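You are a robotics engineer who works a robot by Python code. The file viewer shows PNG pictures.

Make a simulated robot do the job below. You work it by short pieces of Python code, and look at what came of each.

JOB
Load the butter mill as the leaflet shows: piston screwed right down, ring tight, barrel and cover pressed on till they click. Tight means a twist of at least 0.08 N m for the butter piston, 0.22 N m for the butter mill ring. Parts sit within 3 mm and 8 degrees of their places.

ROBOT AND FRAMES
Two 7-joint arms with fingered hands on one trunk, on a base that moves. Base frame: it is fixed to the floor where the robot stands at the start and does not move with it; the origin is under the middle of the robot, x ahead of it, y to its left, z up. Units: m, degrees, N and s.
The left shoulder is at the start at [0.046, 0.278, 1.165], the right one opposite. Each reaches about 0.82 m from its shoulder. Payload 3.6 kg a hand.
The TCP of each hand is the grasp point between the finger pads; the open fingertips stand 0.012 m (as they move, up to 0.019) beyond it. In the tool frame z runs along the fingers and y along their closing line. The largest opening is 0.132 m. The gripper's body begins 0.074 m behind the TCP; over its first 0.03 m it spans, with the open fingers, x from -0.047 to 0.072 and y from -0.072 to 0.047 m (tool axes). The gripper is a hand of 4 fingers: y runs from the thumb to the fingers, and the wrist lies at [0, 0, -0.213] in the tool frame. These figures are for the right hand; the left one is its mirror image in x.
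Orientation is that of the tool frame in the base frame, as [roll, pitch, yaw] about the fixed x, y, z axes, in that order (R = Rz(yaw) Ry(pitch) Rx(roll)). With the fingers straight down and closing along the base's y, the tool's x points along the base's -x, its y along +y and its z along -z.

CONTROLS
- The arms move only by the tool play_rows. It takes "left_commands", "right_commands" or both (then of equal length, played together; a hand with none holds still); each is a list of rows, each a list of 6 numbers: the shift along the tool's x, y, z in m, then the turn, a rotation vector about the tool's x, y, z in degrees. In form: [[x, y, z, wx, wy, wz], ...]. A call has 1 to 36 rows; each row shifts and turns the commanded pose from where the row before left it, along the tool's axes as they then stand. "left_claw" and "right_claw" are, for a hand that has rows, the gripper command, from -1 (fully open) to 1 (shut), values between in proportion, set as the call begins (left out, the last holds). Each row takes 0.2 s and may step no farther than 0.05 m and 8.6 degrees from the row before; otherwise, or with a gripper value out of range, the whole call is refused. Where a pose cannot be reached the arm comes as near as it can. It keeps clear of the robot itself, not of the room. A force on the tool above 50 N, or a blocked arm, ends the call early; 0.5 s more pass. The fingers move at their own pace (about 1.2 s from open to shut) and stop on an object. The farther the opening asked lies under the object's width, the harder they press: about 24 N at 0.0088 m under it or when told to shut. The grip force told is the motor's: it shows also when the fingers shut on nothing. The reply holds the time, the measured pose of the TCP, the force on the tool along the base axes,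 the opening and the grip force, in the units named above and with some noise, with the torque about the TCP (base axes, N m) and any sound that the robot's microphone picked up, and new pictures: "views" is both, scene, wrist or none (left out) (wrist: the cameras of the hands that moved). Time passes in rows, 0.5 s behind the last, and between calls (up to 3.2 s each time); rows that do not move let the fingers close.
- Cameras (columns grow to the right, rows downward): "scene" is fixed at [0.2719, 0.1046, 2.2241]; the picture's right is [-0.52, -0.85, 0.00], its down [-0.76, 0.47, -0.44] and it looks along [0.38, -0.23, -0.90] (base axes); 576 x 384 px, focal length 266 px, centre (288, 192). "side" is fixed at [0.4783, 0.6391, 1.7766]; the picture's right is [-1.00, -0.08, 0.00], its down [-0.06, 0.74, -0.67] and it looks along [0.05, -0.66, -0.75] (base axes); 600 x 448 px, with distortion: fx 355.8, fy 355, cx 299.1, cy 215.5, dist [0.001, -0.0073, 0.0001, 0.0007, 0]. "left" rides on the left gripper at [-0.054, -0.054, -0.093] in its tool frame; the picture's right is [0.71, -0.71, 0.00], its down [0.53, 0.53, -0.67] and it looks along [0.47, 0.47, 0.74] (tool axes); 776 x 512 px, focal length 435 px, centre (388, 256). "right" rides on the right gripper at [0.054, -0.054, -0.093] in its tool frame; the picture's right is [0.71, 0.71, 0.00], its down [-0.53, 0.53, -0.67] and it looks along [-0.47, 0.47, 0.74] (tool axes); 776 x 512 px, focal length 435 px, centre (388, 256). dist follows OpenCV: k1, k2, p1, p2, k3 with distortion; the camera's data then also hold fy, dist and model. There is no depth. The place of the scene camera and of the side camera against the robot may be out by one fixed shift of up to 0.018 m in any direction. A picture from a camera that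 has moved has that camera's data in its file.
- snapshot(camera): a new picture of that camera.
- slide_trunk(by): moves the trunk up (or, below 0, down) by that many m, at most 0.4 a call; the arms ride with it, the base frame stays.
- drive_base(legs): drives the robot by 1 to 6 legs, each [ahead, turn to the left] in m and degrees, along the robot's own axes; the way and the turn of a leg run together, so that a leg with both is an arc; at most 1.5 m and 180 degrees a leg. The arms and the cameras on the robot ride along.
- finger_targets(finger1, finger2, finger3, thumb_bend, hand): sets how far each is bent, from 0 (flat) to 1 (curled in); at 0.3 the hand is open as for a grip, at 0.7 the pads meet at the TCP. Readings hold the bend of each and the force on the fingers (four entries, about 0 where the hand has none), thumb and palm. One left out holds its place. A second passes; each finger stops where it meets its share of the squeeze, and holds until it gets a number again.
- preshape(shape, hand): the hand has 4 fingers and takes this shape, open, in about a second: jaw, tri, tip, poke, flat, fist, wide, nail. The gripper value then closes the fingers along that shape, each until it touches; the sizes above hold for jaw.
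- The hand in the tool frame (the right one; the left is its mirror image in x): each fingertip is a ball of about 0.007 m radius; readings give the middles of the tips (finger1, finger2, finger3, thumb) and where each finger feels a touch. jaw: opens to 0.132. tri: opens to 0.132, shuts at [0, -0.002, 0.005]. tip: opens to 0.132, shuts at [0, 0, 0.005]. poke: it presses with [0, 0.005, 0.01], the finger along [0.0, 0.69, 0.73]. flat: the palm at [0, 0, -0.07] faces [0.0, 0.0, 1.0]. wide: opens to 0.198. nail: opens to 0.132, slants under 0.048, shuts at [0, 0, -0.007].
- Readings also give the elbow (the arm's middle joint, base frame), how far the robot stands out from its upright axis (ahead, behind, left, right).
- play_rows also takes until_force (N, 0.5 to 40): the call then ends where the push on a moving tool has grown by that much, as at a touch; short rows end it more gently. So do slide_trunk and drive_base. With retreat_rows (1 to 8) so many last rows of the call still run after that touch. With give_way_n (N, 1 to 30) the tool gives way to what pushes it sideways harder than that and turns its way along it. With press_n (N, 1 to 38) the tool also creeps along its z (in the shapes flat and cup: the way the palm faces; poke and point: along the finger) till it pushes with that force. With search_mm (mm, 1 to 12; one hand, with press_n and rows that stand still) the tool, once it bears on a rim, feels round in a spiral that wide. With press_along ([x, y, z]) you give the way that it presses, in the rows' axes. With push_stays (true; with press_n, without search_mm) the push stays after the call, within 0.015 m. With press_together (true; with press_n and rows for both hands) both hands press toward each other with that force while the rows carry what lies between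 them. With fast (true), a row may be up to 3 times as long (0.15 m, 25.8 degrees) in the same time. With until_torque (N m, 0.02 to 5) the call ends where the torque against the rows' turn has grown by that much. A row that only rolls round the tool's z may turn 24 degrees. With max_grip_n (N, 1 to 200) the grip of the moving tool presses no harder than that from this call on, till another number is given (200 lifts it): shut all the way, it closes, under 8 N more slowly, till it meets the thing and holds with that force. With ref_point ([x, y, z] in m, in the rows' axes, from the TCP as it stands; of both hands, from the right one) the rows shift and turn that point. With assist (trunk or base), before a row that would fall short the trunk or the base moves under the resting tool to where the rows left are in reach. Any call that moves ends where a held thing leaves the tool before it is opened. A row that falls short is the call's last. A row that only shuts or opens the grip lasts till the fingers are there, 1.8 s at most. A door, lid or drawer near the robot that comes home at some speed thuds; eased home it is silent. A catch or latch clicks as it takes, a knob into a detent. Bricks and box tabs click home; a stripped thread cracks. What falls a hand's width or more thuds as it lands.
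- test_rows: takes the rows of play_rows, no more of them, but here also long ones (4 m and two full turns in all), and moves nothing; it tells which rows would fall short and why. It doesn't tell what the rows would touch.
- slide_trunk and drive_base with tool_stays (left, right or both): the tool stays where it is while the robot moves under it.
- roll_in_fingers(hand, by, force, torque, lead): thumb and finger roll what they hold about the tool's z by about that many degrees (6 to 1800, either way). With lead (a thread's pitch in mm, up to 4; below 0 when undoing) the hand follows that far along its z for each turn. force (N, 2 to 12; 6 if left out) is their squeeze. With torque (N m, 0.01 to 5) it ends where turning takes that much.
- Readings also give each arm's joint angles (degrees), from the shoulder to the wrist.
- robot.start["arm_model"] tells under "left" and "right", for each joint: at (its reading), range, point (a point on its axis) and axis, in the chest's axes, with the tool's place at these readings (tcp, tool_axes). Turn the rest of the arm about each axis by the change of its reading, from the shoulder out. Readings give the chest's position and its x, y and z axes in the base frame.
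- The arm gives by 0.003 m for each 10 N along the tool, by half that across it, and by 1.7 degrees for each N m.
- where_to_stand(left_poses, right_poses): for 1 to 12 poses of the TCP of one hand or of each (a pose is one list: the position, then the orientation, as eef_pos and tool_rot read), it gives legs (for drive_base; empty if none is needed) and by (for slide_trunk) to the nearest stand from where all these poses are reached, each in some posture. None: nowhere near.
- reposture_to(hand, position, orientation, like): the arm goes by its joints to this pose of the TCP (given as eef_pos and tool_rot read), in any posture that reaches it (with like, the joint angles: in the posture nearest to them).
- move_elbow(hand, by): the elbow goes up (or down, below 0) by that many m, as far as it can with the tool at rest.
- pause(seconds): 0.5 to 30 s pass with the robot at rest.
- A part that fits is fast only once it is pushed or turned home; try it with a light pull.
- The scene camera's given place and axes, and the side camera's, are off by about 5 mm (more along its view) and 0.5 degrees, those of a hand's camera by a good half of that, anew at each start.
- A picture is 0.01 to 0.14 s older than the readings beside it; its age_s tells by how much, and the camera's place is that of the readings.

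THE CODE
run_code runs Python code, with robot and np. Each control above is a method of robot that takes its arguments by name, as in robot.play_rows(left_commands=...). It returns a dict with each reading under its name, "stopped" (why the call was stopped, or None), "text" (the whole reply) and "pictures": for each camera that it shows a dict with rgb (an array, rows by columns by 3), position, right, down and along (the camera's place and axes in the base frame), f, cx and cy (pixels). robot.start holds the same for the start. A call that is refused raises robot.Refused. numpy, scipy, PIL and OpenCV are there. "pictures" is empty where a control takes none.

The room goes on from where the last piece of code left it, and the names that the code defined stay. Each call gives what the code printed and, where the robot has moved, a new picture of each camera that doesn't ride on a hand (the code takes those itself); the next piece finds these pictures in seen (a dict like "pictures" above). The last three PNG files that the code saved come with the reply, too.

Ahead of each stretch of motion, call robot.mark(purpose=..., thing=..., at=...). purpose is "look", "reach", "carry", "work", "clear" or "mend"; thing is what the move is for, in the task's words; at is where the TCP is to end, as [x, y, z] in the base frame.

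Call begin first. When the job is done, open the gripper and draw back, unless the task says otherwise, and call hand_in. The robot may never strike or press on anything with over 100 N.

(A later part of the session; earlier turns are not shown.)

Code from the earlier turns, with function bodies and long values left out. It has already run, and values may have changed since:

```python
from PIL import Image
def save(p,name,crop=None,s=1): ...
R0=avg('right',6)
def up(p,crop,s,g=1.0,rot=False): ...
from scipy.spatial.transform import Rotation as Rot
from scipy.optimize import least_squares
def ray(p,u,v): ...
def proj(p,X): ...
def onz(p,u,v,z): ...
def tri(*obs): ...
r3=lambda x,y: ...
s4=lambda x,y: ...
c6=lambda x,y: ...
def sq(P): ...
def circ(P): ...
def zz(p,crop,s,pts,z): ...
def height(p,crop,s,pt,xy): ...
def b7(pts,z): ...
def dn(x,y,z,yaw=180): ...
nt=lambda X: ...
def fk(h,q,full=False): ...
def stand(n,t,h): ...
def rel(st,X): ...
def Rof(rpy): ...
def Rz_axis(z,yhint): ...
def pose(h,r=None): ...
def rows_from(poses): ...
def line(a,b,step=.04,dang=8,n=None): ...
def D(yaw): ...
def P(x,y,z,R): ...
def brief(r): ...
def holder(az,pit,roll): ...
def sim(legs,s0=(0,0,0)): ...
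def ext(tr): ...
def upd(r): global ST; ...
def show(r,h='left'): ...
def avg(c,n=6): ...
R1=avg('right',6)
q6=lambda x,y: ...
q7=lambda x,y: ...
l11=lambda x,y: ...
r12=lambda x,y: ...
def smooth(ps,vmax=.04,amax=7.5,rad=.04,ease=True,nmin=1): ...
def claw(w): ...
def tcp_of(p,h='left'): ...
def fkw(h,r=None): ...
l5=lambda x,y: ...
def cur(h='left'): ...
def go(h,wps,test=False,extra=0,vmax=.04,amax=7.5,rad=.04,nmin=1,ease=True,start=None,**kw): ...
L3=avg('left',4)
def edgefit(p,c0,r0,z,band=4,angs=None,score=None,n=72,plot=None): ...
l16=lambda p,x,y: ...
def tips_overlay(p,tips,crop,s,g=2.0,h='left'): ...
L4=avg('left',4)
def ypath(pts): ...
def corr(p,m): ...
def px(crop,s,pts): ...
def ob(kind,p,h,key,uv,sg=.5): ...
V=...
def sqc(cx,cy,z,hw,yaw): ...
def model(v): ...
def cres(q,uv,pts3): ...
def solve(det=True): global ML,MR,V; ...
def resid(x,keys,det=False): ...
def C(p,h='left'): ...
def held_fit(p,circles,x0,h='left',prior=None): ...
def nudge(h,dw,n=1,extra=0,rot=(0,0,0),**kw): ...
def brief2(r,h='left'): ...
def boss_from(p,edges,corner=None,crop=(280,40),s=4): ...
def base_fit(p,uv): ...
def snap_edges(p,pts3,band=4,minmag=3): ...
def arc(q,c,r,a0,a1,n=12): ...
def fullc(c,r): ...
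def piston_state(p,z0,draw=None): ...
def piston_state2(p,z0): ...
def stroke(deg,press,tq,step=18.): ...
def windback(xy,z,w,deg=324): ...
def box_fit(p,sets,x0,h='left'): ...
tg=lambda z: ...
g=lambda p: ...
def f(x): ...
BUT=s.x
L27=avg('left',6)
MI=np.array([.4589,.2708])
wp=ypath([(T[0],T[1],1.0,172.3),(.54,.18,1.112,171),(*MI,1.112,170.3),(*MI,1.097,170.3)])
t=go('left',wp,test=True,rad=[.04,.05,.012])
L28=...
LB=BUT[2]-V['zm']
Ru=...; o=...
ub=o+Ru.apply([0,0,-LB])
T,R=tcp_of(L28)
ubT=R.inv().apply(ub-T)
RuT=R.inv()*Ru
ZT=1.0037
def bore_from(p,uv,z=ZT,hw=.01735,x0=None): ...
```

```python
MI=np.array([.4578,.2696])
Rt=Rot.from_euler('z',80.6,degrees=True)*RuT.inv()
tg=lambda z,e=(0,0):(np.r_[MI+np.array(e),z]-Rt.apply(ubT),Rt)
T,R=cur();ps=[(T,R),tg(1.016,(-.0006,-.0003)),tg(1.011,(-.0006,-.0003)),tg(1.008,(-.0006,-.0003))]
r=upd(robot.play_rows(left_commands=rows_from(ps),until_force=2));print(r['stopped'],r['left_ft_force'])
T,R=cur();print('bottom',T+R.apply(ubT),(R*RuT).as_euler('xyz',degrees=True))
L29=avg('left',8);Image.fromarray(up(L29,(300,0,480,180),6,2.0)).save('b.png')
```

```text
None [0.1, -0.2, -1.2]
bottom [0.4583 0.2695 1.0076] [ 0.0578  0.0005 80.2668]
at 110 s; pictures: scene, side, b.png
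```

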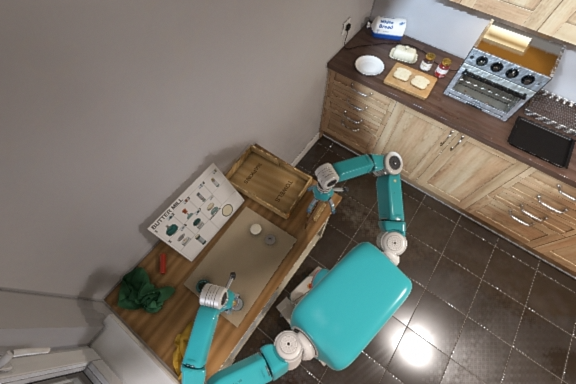

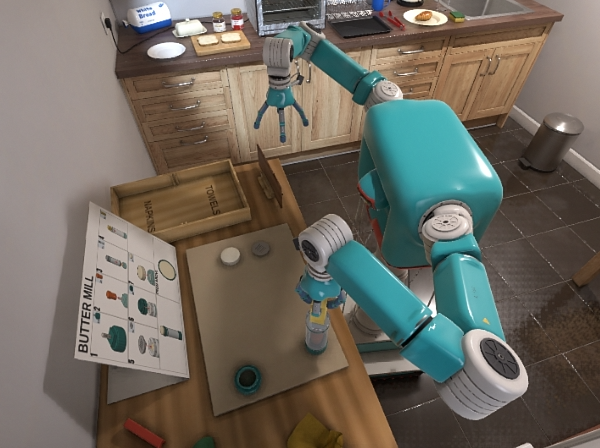

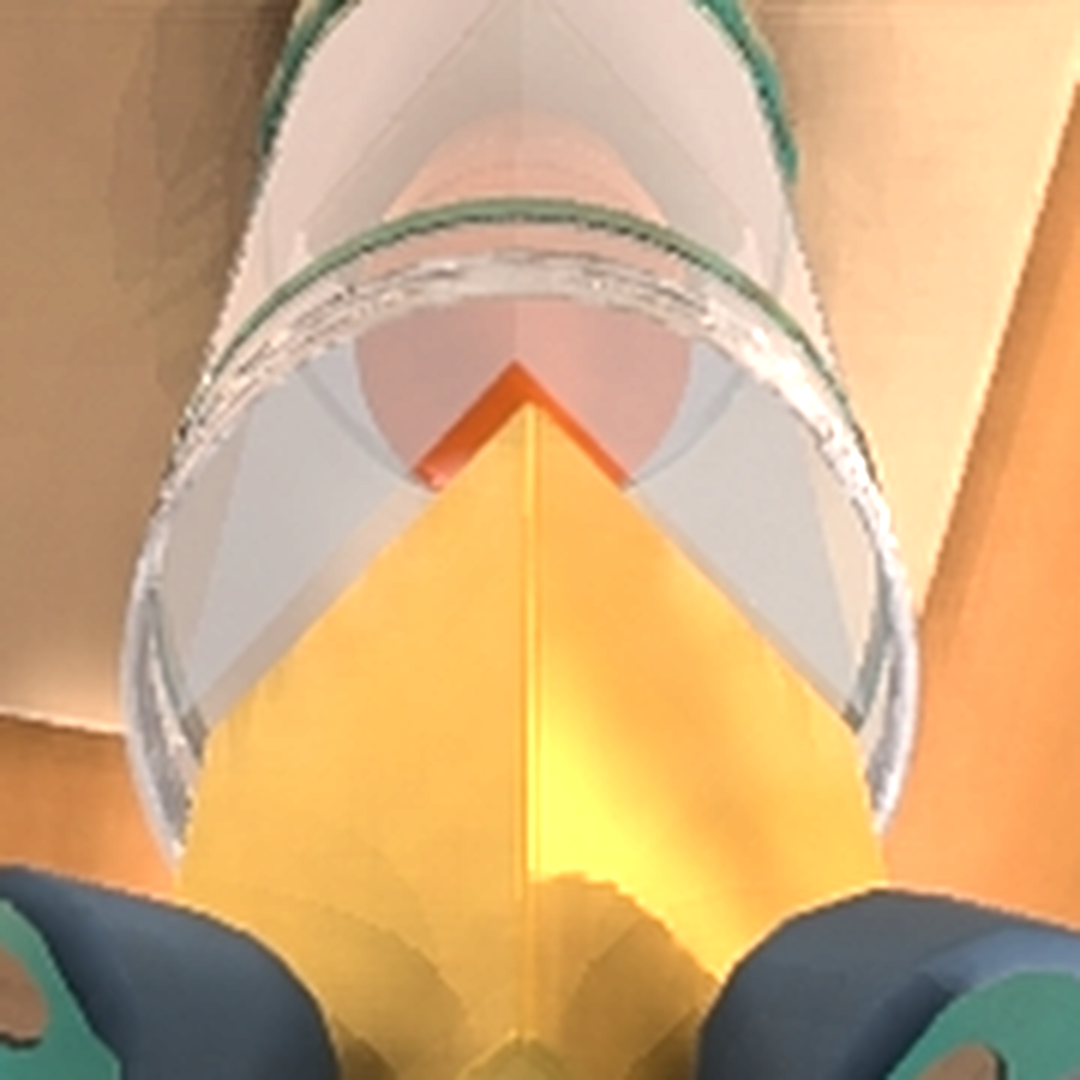

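```python
bx=bore_from(L29,px((300,0),6,[(516,360),(185,722),(864,726)]))
T,R=cur();e=bx[:2]-(T+R.apply(ubT))[:2];print(e)
rows=[[*R.inv().apply([e[0]*.7,e[1]*.7,-.002]),0,0,0]]+[[*R.inv().apply([0,0,-(T[2]-.002-1.0205)/13]),0,0,0]]*13
r=upd(robot.play_rows(left_commands=[[float(x) for x in q_] for q_ in rows],until_force=2));brief2(r)
T,R=cur();print(T,'bottom',T+R.apply(ubT))
L30=avg('left',6);Image.fromarray(up(L30,(220,20,560,400),3,1.8)).save('b.png')
```

```text
bore [ 0.4585  0.2706 79.9526] [-0.7  0.2  2.1 -0.7 -1.3  0.2]
[0.0002 0.0011]
stopped: None
   clock: 112.9
   left_ft_force: [-0.7, 0.6, -1.1]
   left_ft_torque: [0.03, -0.01, -0.05]
   left_grip_width: 0.0274
   left_finger forces: [6.8, 8.8, 7.3, 0.1, 8.9, 0.0]
   left_fingertips: [[-0.0196, 0.0008, 0.0047], [-0.0004, 0.0184, 0.006], [0.0198, -0.0006, 0.0057], [-0.0003, -0.0214, 0.0056]]
   left_joint angles: [69.4, 94.4, -55.5, 131.8, -74.8, 88.3, -55.1]
   left joints allow a turn about the tool's z of: [120.0, -220.0]
[0.4595 0.2707 1.0203] bottom [0.4595 0.269  0.9447]
at 113 s; pictures: scene, side, b.png
```

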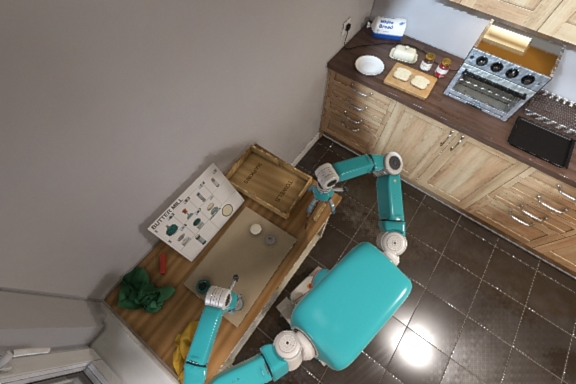

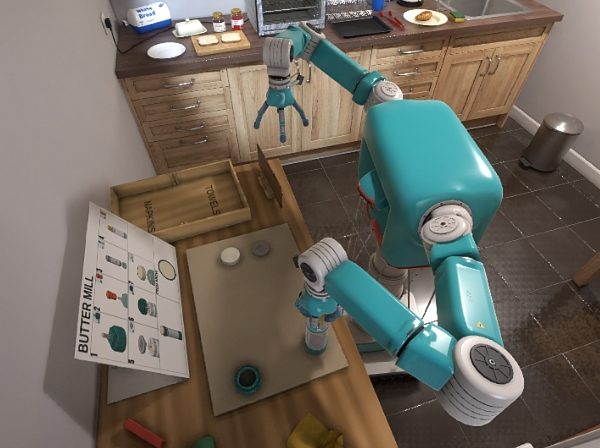

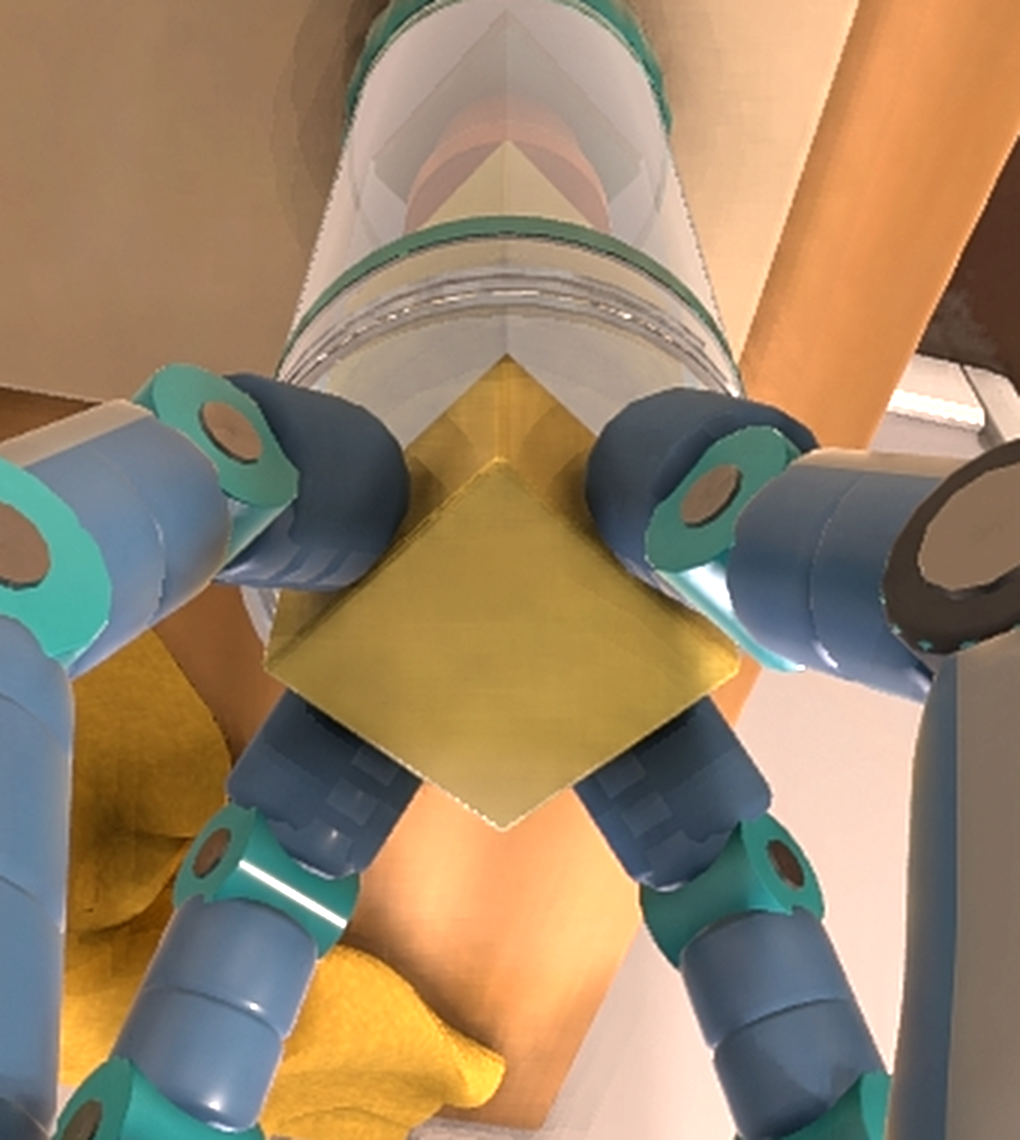

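```python
robot.mark(purpose='clear',thing='butter',at=[.4595,.2707,1.05])
r=upd(robot.play_rows(left_commands=[[0.]*6],left_claw=claw(.044)));brief2(r)
L31=avg('left',6);Image.fromarray(up(L31,(220,20,560,400),3,1.8)).save('b.png')
```

```text
stopped: None
   clock: 114.1
   left_ft_force: [0.3, 0.1, 0.6]
   left_mean force: [-0.03, -0.06, -0.06]
   left_ft_torque: [0.01, 0.02, -0.01]
   left_grip_width: 0.0437
   left_finger forces: [0.0, 0.1, 0.0, 0.0, 0.0, 0.0]
   left_fingertips: [[-0.0275, 0.001, 0.0055], [-0.0006, 0.0287, 0.005], [0.0278, 0.0001, 0.0048], [-0.0004, -0.0286, 0.0051]]
   left_joint angles: [69.4, 94.3, -55.4, 131.8, -74.7, 88.3, -55.1]
   left joints allow a turn about the tool's z of: [120.0, -220.0]
at 114 s; pictures: scene, side, b.png
```

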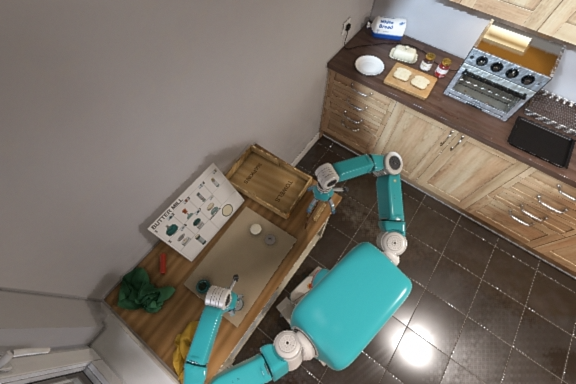

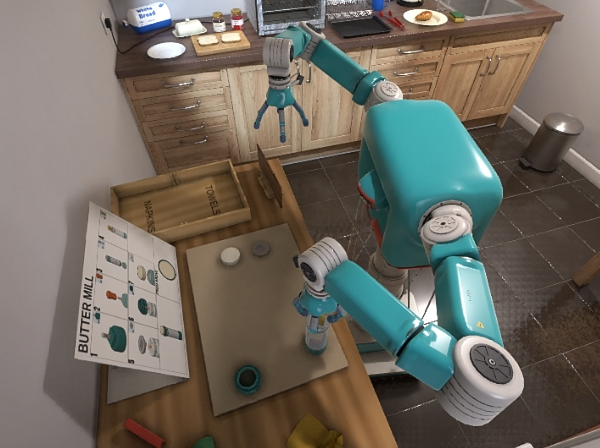

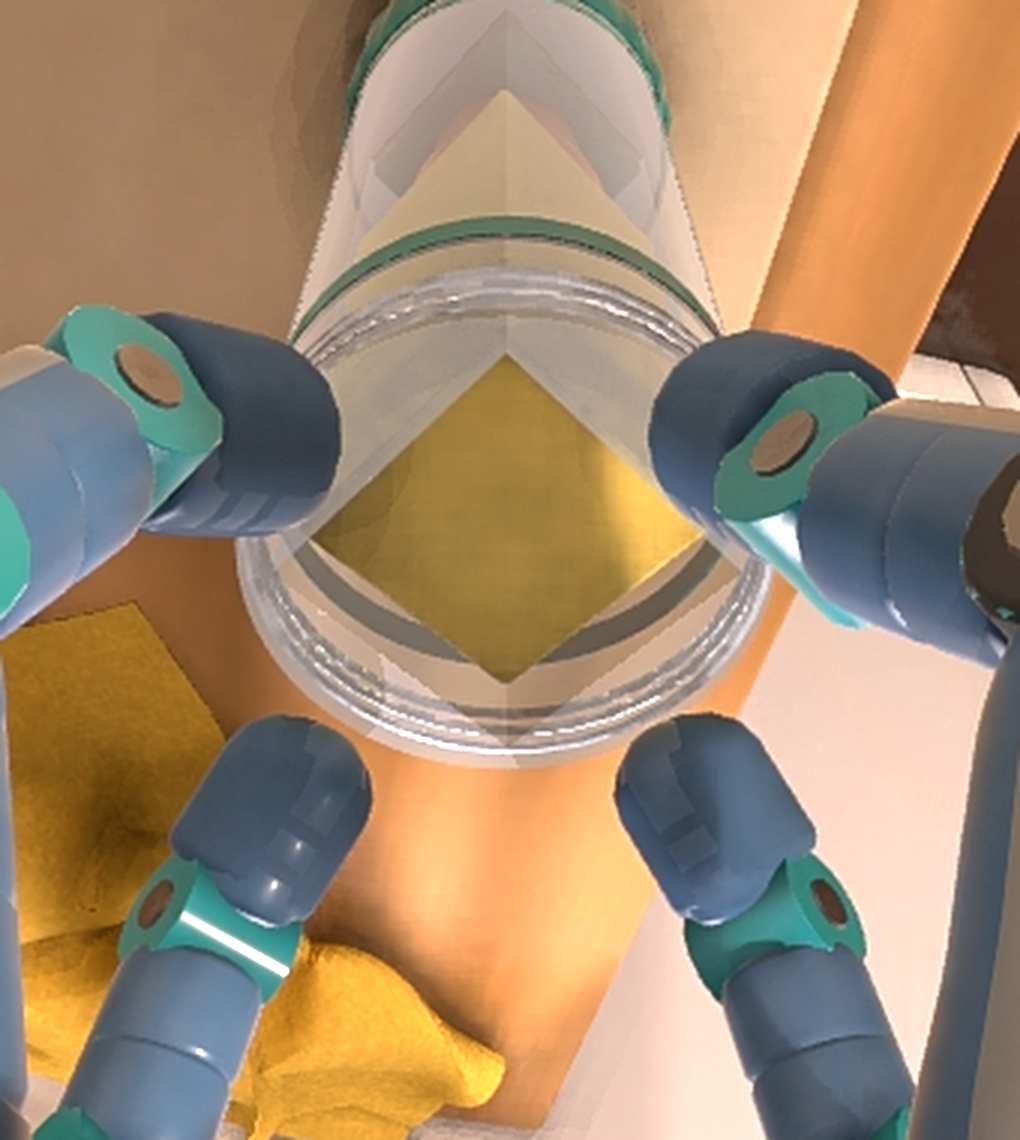

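```python
bx=bore_from(L31,px((220,20),3,[(506,352),(508,748)]))
print('butter top',height(C(L31),(220,20),3,(508,684),sqc(bx[0],bx[1],0,.0158,bx[2])[0]))
MI=bx[:2].copy()
DI=np.array([.648,-.018]);T,R=cur()
robot.mark(purpose='reach',thing='slotted disc',at=[.648,-.018,.867])
wp=ypath([(T[0],T[1],1.058,170),(.52,.175,1.05,166),(*DI,.97,158),(*DI,.915,157.5)])
t=go('left',wp,test=True,rad=[.02,.04,.04])
if 'every row' in t['text']:
    r=go('left',wp,rad=[.02,.04,.04],vmax=.038,w=.076);brief2(r)
    L32=avg('left',6);Image.fromarray(up(L32,(260,20,520,280),4,1.8)).save('a.png')
Image.fromarray(np.vstack([up(L3,(690,270,776,380),6,2.6),up(L4,(690,280,776,390),6,2.6)])).save('b.png')
```

```text
bore [ 0.4579  0.2707 80.1021] [-0.  -1.   0.   1.6]
butter top [0.4451 0.289  0.9956]
13 rows: every row is in reach
at [ 0.651  -0.0184  0.9141] [-179.96    0.32  157.41] err mm [ 3.  -0.4 -0.9]
stopped: None
   clock: 117.4
   left_ft_force: [-0.8, -0.1, 0.1]
   left_ft_torque: [0.0, 0.02, -0.01]
   left_grip_width: 0.076
   left_finger forces: [0.1, 0.1, 0.0, 0.1, 0.0, 0.0]
   left_fingertips: [[-0.044, -0.0002, 0.0058], [0.0005, 0.0438, 0.0048], [0.0438, 0.0001, 0.0045], [0.0, -0.0454, 0.0048]]
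   left_joint angles: [83.8, 24.9, -72.9, 83.5, -95.3, 87.9, -48.3]
   left joints allow a turn about the tool's z of: [120.0, -220.0]
at 117 s; pictures: scene, side, a.png, b.png
```

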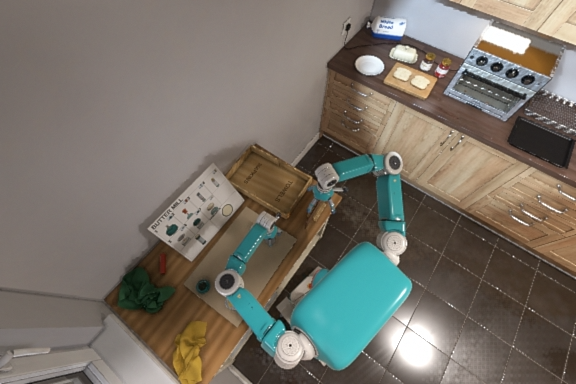

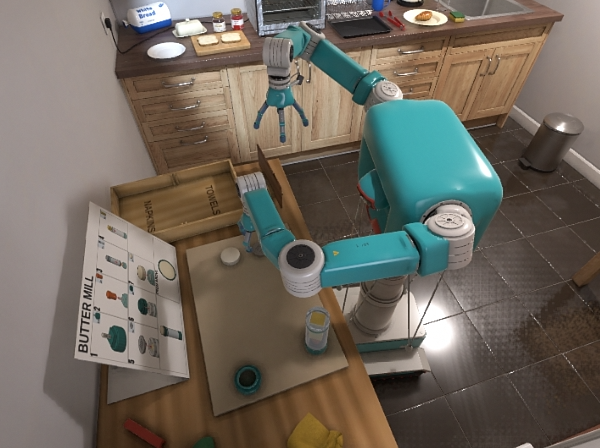

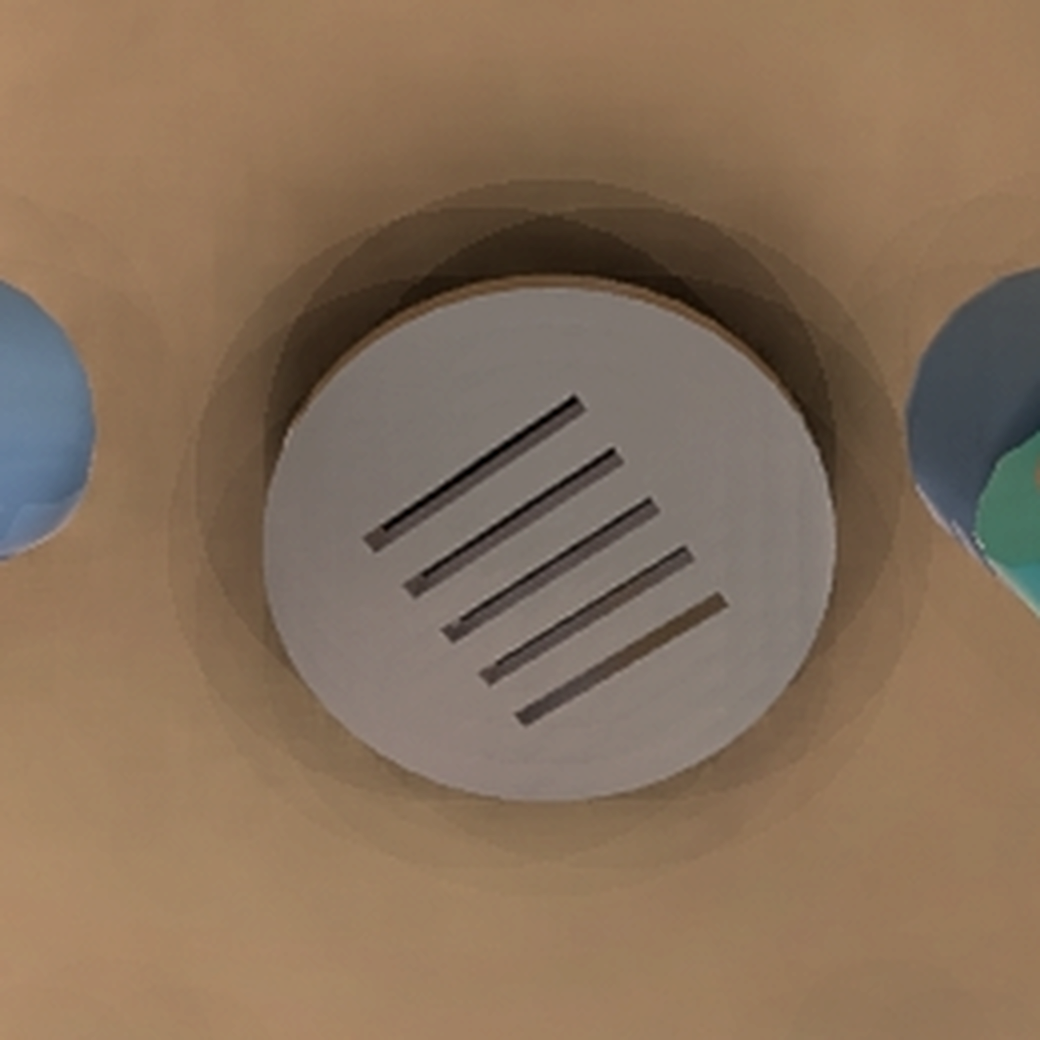

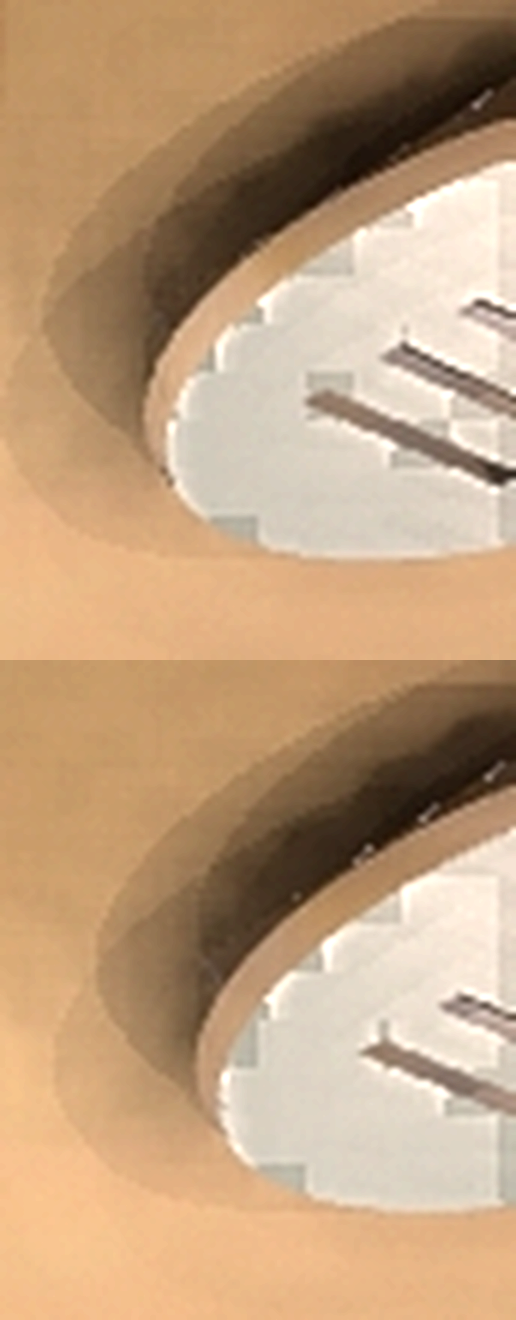

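```python
q=C(L32);cr=(260,20)
rim=[(264,545),(300,410),(400,325),(550,287),(690,322),(795,410),(836,545),(790,690),(680,772),(550,800),(410,768),(305,680)]
slots=[(362,538),(577,394),(729,604),(524,728)]
for z in (.861,.863,.865):
    print(z,circ(zz(q,cr,4,rim,z)),sq(zz(q,cr,4,slots,z)))
print('rim low edge',height(q,cr,4,(550,273),zz(q,cr,4,[(550,287)],.863)[0]))
A,B=zz(C(L4),(690,280),6,[(297,238),(495,110)],V['zm']);d=B-A;print('plug edge yaw',np.degrees(np.arctan2(d[1],d[0]))%90,A,B)
print('slot end',tri((q,260+368/4,20+545/4),(C(L4),690+365/6,280+390/6)),tri((q,260+520/4,20+720/4),(C(L4),690+365/6,280+390/6)))
print(tri((q,260+550/4,20+566/4),(C(R1,'right'),615/1.5,151/1.5),(C(R0,'right'),200+480/9,155+323/9)))
```

```text
0.861 (array([ 0.6456, -0.0157]), np.float64(54.6), array([-0.1,  0.4,  0. , -0. , -0.3, -0.1, -0.1,  0.5, -0. , -0.1, -0.2, -0. ])) (array([ 0.6457, -0.0156,  0.861 ]), [np.float64(24.5), np.float64(26.1), np.float64(24.6), np.float64(26.4)], [np.float64(57.9), np.float64(58.1), np.float64(58.7), np.float64(58.0)])
0.863 (array([ 0.6461, -0.0167]), np.float64(53.9), array([-0.1,  0.4,  0. , -0. , -0.3, -0.1, -0.1,  0.5, -0. , -0.1, -0.2, -0. ])) (array([ 0.6461, -0.0166,  0.863 ]), [np.float64(24.2), np.float64(25.7), np.float64(24.3), np.float64(26.1)], [np.float64(57.9), np.float64(58.1), np.float64(58.7), np.float64(58.0)])
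0.865 (array([ 0.6465, -0.0177]), np.float64(53.2), array([-0.1,  0.4,  0. , -0. , -0.3, -0.1, -0.1,  0.5, -0. , -0.1, -0.2, -0. ])) (array([ 0.6466, -0.0177,  0.865 ]), [np.float64(23.9), np.float64(25.4), np.float64(23.9), np.float64(25.7)], [np.float64(57.9), np.float64(58.1), np.float64(58.7), np.float64(58.0)])
rim low edge [ 0.6566 -0.0415  0.8598]
plug edge yaw 59.26413709530093 [0.6492 0.002  0.8541] [ 0.6625 -0.006   0.8541]
slot end (array([ 0.6541, -0.0035,  0.8614]), [np.float64(11.0), np.float64(11.0)]) (array([ 0.6423, -0.0004,  0.8632]), [np.float64(0.1), np.float64(0.1)])
(array([ 0.6463, -0.0184,  0.8652]), [np.float64(0.4), np.float64(0.7), np.float64(0.4)])
at 117 s; pictures: none, as the robot has not moved
```

```python
DI=np.array([.646,-.0168]);T,R=cur()
e=np.array([.0012,0])  # part of the last landing error stays in the command
ps=[(T,R)]+[P(*(DI+e),z,D(157.5)) for z in (.905,.897,.889,.882,.876,.872,.869,.867,.865,.863)]
r=upd(robot.play_rows(left_commands=rows_from(ps),until_force=2.5));brief2(r)
T,R=cur();print(T,R.as_euler('xyz',degrees=True))
L33=avg('left',6);Image.fromarray(up(L33,(220,80,560,400),3,1.8)).save('a.png')
```

```text
stopped: stopped in row 10 (left hand): the force on the tool changed by as much as was asked; the commanded pose now lies on the row's line, as far along as the tool got
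   clock: 120.7
   left_ft_force: [0.9, 1.2, 2.8]
   left_ft_torque: [0.04, 0.04, 0.0]
   left_grip_width: 0.0761
   left_finger forces: [0.3, 0.5, 1.7, 0.0, 0.0, 0.0]
   left_fingertips: [[-0.044, -0.0002, 0.0058], [-0.001, 0.0451, 0.0052], [0.0438, 0.0001, 0.0045], [0.0, -0.0454, 0.0048]]
   left_joint angles: [79.8, 23.5, -76.2, 82.5, -98.7, 84.2, -48.5]
   left joints allow a turn about the tool's z of: [120.0, -230.0]
   stopped in row 10 (left hand): the force on the tool changed by as much as was asked; the commanded pose now lies on the row's line, as far along as the tool got
[ 0.6451 -0.017   0.866 ] [179.9204  -0.1701 157.431 ]
at 121 s; pictures: scene, side, a.png
```

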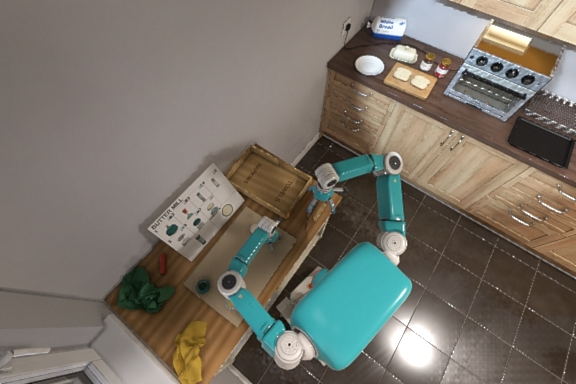

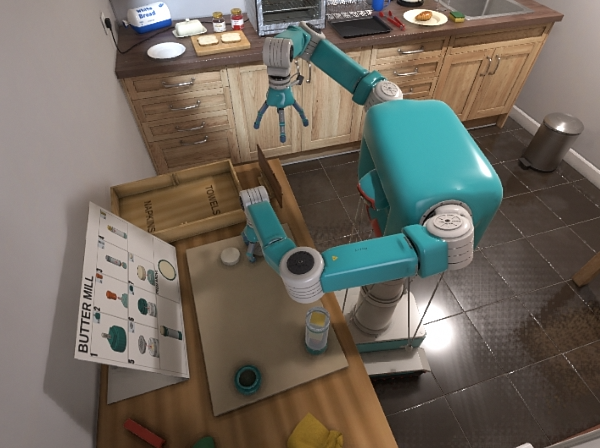

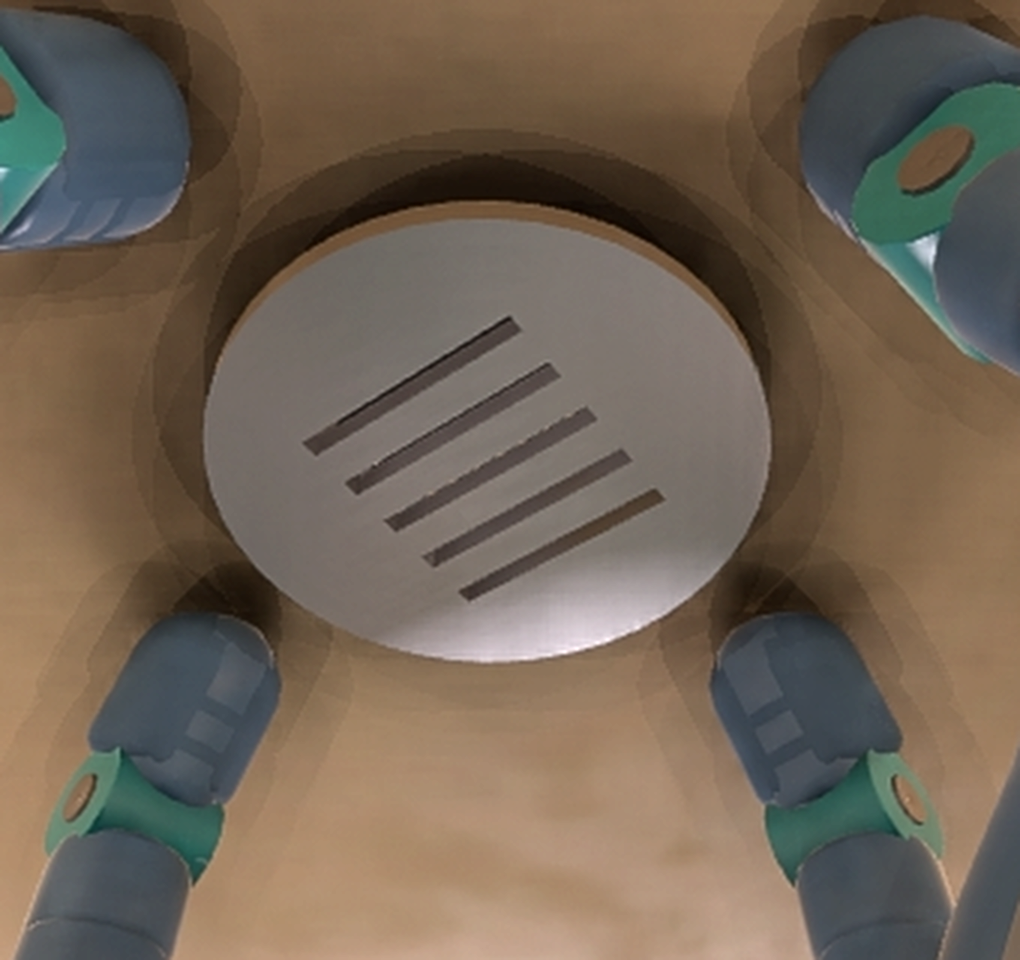

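```python
r=upd(robot.play_rows(left_commands=[[0,0,-.0008,0,0,0]]+[[0.]*6]*5,left_claw=1.0,max_grip_n=8));brief2(r);print(r.get('left_touch'),r['left_gripper_force'])
T,R=cur();print(T,R.as_euler('xyz',degrees=True))
L34=avg('left',6);Image.fromarray(up(L34,(220,80,560,400),3,1.8)).save('a.png')
```

```text
stopped: None
   clock: 122.8
   left_ft_force: [0.1, 0.0, 0.4]
   left_mean force: [-0.38, 0.37, 0.03]
   left_ft_torque: [0.01, -0.01, -0.01]
   left_grip_width: 0.0477
   left_finger forces: [7.3, 8.1, 7.0, 0.1, 8.0, 0.0]
   left_fingertips: [[-0.0308, -0.0004, 0.0043], [-0.0007, 0.0325, 0.0051], [0.0304, -0.0003, 0.0052], [-0.0001, -0.0294, 0.0046]]
   left_joint angles: [79.7, 23.7, -76.1, 82.7, -98.7, 84.1, -48.5]
   left joints allow a turn about the tool's z of: [120.0, -230.0]
[[-0.0263, -0.0004, 0.0053], [-0.0004, 0.0282, 0.0059], [0.0258, -0.0005, 0.0047], [0.0005, -0.0244, 0.0051]] 7.9
[ 0.6455 -0.0163  0.8649] [-179.9567   -0.1558  157.3977]
at 123 s; pictures: scene, side, a.png
```

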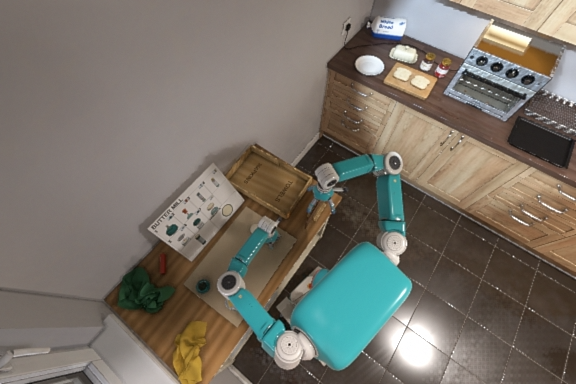

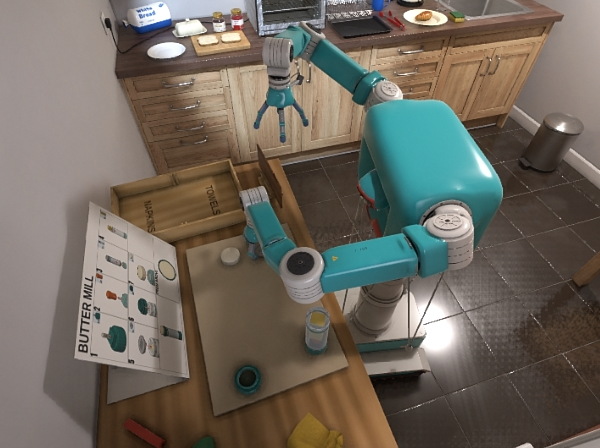

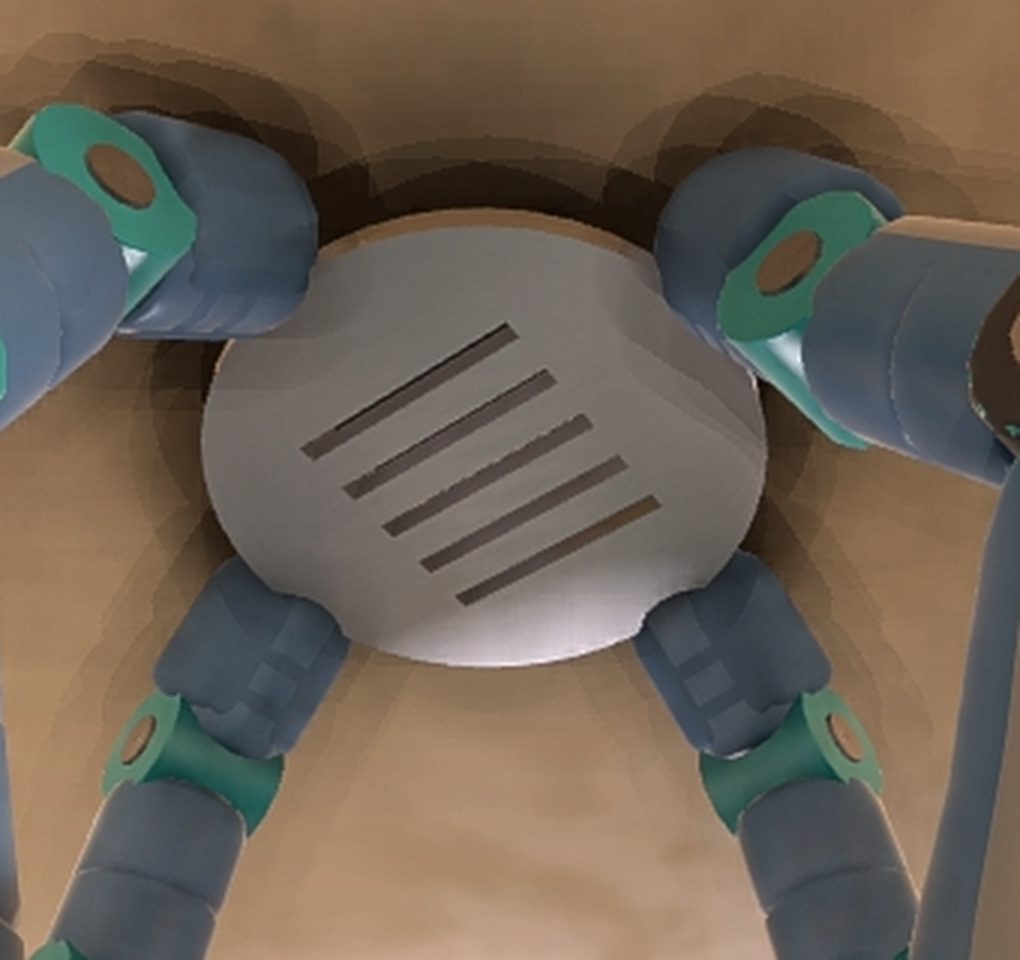

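```python
T,R=cur();off=D(179.3).apply([-.0002,.0016,0])
robot.mark(purpose='carry',thing='slotted disc',at=[float(MI[0]),float(MI[1]),1.011])
xy=MI-off[:2]
wp=ypath([(T[0],T[1],.93,157.4),(.53,.165,1.055,172),(*xy,1.055,179.3),(*xy,1.036,179.3)])
ps=[(T,R),(T+[0,0,.005],R)];ps+=smooth([ps[-1]]+wp,rad=[.04,.05,.012],vmax=.034)
rows=rows_from(ps)+[[0.]*6]
t=robot.test_rows(left_commands=rows);print(len(rows),brief(t))
if 'every row' in t['text']:
    r=upd(robot.play_rows(left_commands=rows));brief2(r);T,R=cur();print(T,R.as_euler('xyz',degrees=True))
    L35=avg('left',8);Image.fromarray(up(L35,(240,20,540,330),3.4,1.8)).save('a.png')
```

```text
17 every row is in reach
stopped: None
   clock: 126.7
   left_ft_force: [-0.2, -0.3, -0.5]
   left_ft_torque: [0.03, -0.01, 0.0]
   left_grip_width: 0.0475
   left_finger forces: [7.0, 8.4, 6.7, 0.0, 8.4, 0.0]
   left_fingertips: [[-0.0308, -0.0004, 0.0043], [-0.0007, 0.0325, 0.0051], [0.0304, -0.0003, 0.0052], [-0.0001, -0.0294, 0.0046]]
   left_joint angles: [70.2, 94.3, -52.7, 131.9, -72.5, 91.1, -44.5]
   left joints allow a turn about the tool's z of: [130.0, -210.0]
[0.4567 0.2693 1.0357] [179.9632  -0.1123 179.4686]
at 127 s; pictures: scene, side, a.png
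```

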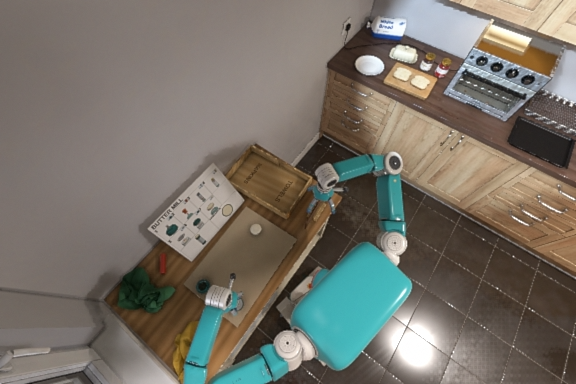

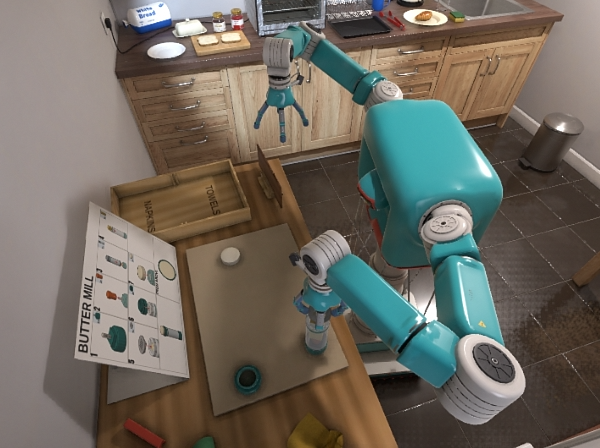

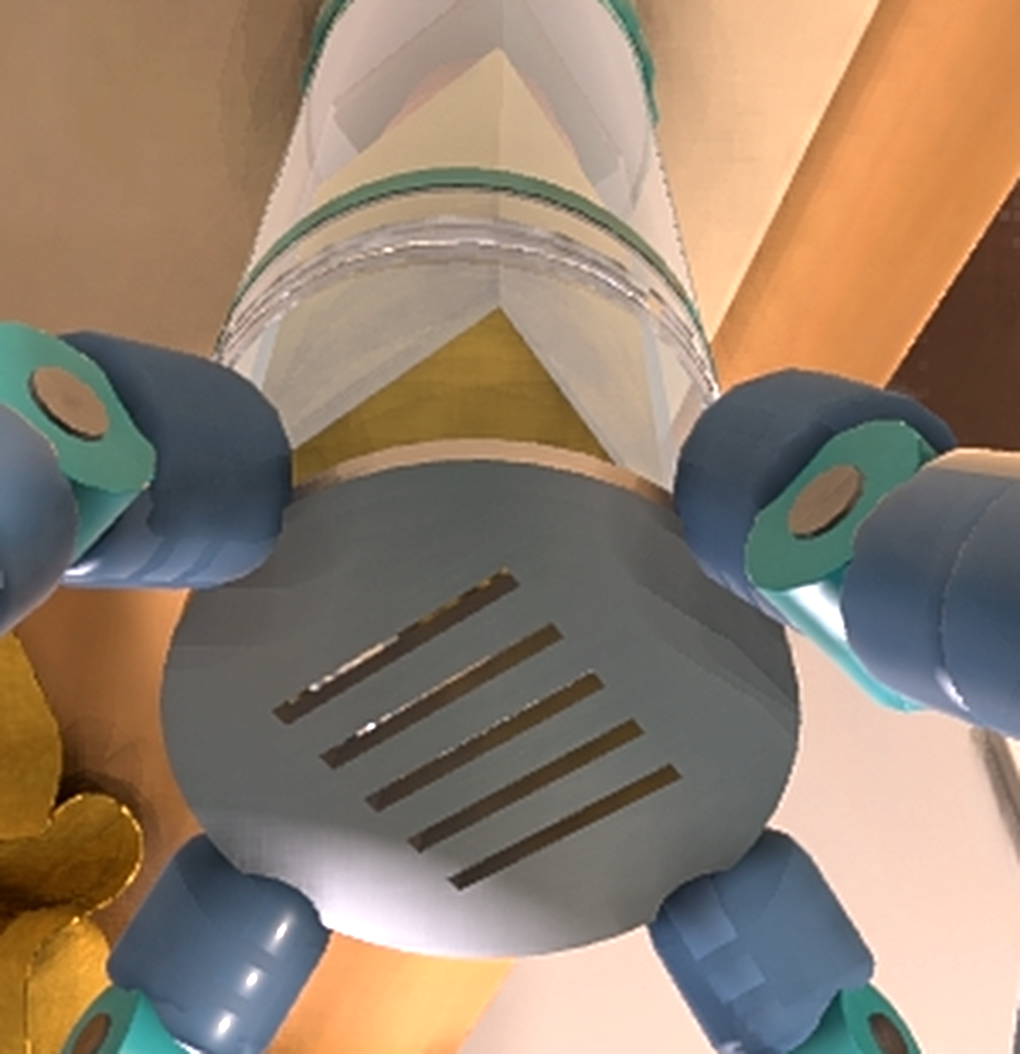

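```python
cr=(240,20);s_=3.4
x=held_fit(L35,[(0,.027,px(cr,s_,[(161,690),(175,620),(200,810),(370,470),(470,460),(570,472),(650,497),(801,700),(785,800),(600,940),(480,957),(370,942)]))],[0,1.5,3,0,0],prior=[5,5,5,3,3])
T,R=tcp_of(L35);dT=x[:3]/1000;dc=T+R.apply(dT);print('disc centre',dc)
print(sq(zz(C(L35),cr,s_,[(272,712),(507,568),(683,775),(459,891)],dc[2])))
q=C(L35)
A=zz(q,cr,s_,[(499,307),(295,447),(612,460)],ZT);e1=A[1]-A[0];e2=A[2]-A[0];e1/=np.linalg.norm(e1);e2/=np.linalg.norm(e2)
print('bore centre',A[0]+.01735*(e1+e2),np.degrees(np.arctan2(e1[1],e1[0]))%90,np.degrees(np.arctan2(e2[1],e2[0]))%90)
def band_axis(p,c0,z=ZT-.019,r0=.0277,a=(-55,55)):
    q=C(p);x=np.array(c0[:2])
    for band in (3,2):
        E=snap_edges(q,arc(q,(x[0],x[1],z),r0,*a,n=24),band)
        s=least_squares(lambda x:cres(q,E,fullc((x[0],x[1],z),r0)),x,loss='soft_l1',f_scale=.5,x_scale=.001);x=s.x
    print('band axis',x,len(E),np.std(s.fun).round(2));return x
E=px(cr,s_,[(245,287),(330,213),(400,189),(460,184),(520,189),(580,207),(650,255),(690,305)])
s=least_squares(lambda x:cres(q,E,fullc((x[0],x[1],ZT-.019),.0277)),MI,x_scale=.001);print(s.x,s.fun.round(1))
```

```text
fit [-0.3913  0.9174  2.0891  1.4758  0.8542] sd [0.1976 0.2219 0.3766 0.7109 0.7075] res [ 0.1 -0.8  2.2 -0.2  0.9  0.6 -1.6  0.3 -0.4  1.2 -0.3 -2.1 -0.1 -0.1 -0.2  0.5  0.3]
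disc centre [0.4571 0.2702 1.0337]
(array([0.457 , 0.2702, 1.0337]), [np.float64(24.2), np.float64(25.9), np.float64(24.3), np.float64(26.0)], [np.float64(80.4), np.float64(80.4), np.float64(80.5), np.float64(80.1)])
bore centre [0.4599 0.2712 1.0037] 79.78597490873896 79.93970810708265
[0.4602 0.2705] [ 0.7  0.3 -0.3 -0.8 -0.3  0.4  0.4  0.3]
at 127 s; pictures: none, as the robot has not moved
```

```python
T,R=cur()
d=lambda v:[float(x) for x in R.inv().apply(v)]
rows=[d([.0024,.0006,-.007])+[0,0,.4],d([0,0,-.007])+[0,0,0],d([0,0,-.0035])+[0,0,0]]
r=upd(robot.play_rows(left_commands=rows,until_force=2));print(r['stopped'],r['left_ft_force'])
L36=avg('left',8);T,R=tcp_of(L36);print('disc',T+R.apply(dT),R.as_euler('xyz',degrees=True))
Image.fromarray(up(L36,(240,20,540,330),3.4,1.8)).save('a.png')
band_axis(L36,[.460,.2707])
```

```text
None [0.2, 0.1, 0.0]
disc [0.4596 0.2712 1.017 ] [179.9318  -0.1622 179.0302]
band axis [0.46   0.2711] 15 1.05
at 128 s; pictures: scene, side, a.png
```

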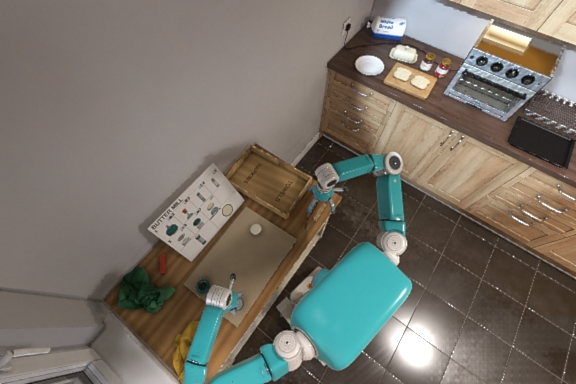

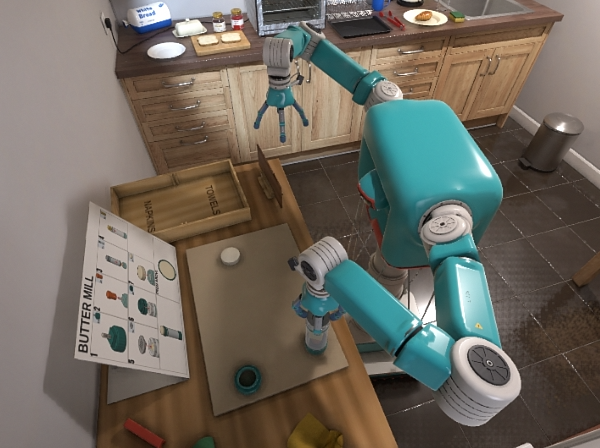

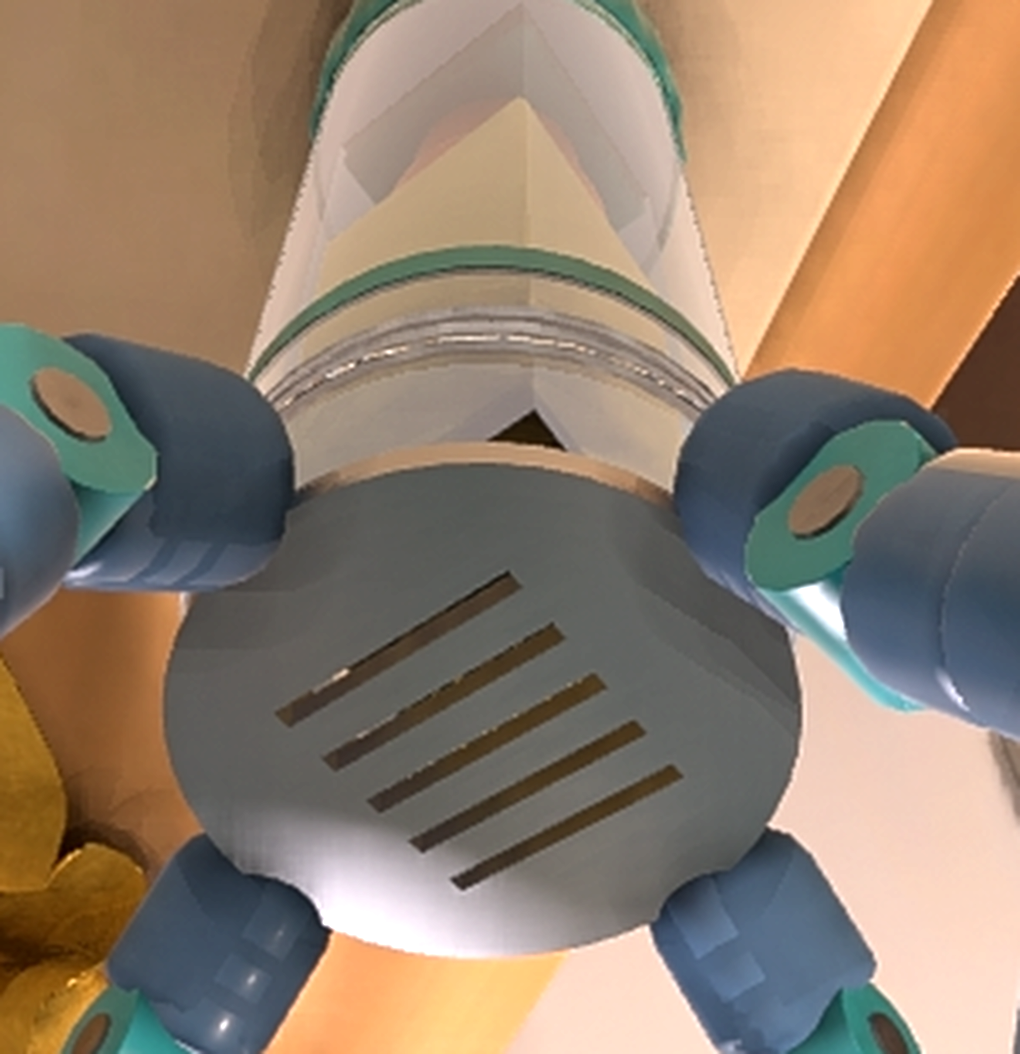

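```python
print(bore_from(L36,px(cr,s_,[(534,409)]*2),x0=[.46,.271,79.9]), zz(C(L36),cr,s_,[(534,409)],ZT)[0]-sqc(0,0,0,.01735,79.9)[2])
r=nudge('left',[.0002,0,-.014],n=9,until_force=4);brief2(r)
L37=avg('left',8);T,R=tcp_of(L37);print('disc',T+R.apply(dT),R.as_euler('xyz',degrees=True))
Image.fromarray(up(L37,(240,20,540,330),3.4,1.8)).save('a.png')
```

```text
bore [ 0.4592  0.2711 79.6281] [0. 0. 0. 0.]
[ 0.4592  0.2711 79.6281] [0.4591 0.271  1.0037]
moved [-0.4 -1.1 -6.7] at [0.4588 0.2692 1.0124] [179.98  -0.1  179.04]
stopped: stopped in row 8 (left hand): the force on the tool changed by as much as was asked; the commanded pose now lies on the row's line, as far along as the tool got
   clock: 130.0
   left_ft_force: [0.3, -0.1, 1.7]
   left_ft_torque: [-0.06, -0.03, 0.0]
   left_grip_width: 0.0475
   left_finger forces: [8.0, 7.7, 6.3, 0.0, 8.4, 0.0]
   left_fingertips: [[-0.0307, 0.0003, 0.0046], [-0.0002, 0.0305, 0.0048], [0.0304, -0.0003, 0.0052], [-0.0001, -0.0294, 0.0046]]
   left_joint angles: [67.1, 93.5, -54.2, 132.4, -76.3, 88.4, -45.0]
   left joints allow a turn about the tool's z of: [130.0, -210.0]
   stopped in row 8 (left hand): the force on the tool changed by as much as was asked; the commanded pose now lies on the row's line, as far along as the tool got
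disc [0.4592 0.2701 1.0103] [179.9798  -0.0954 179.0407]
at 130 s; pictures: scene, side, a.png
```

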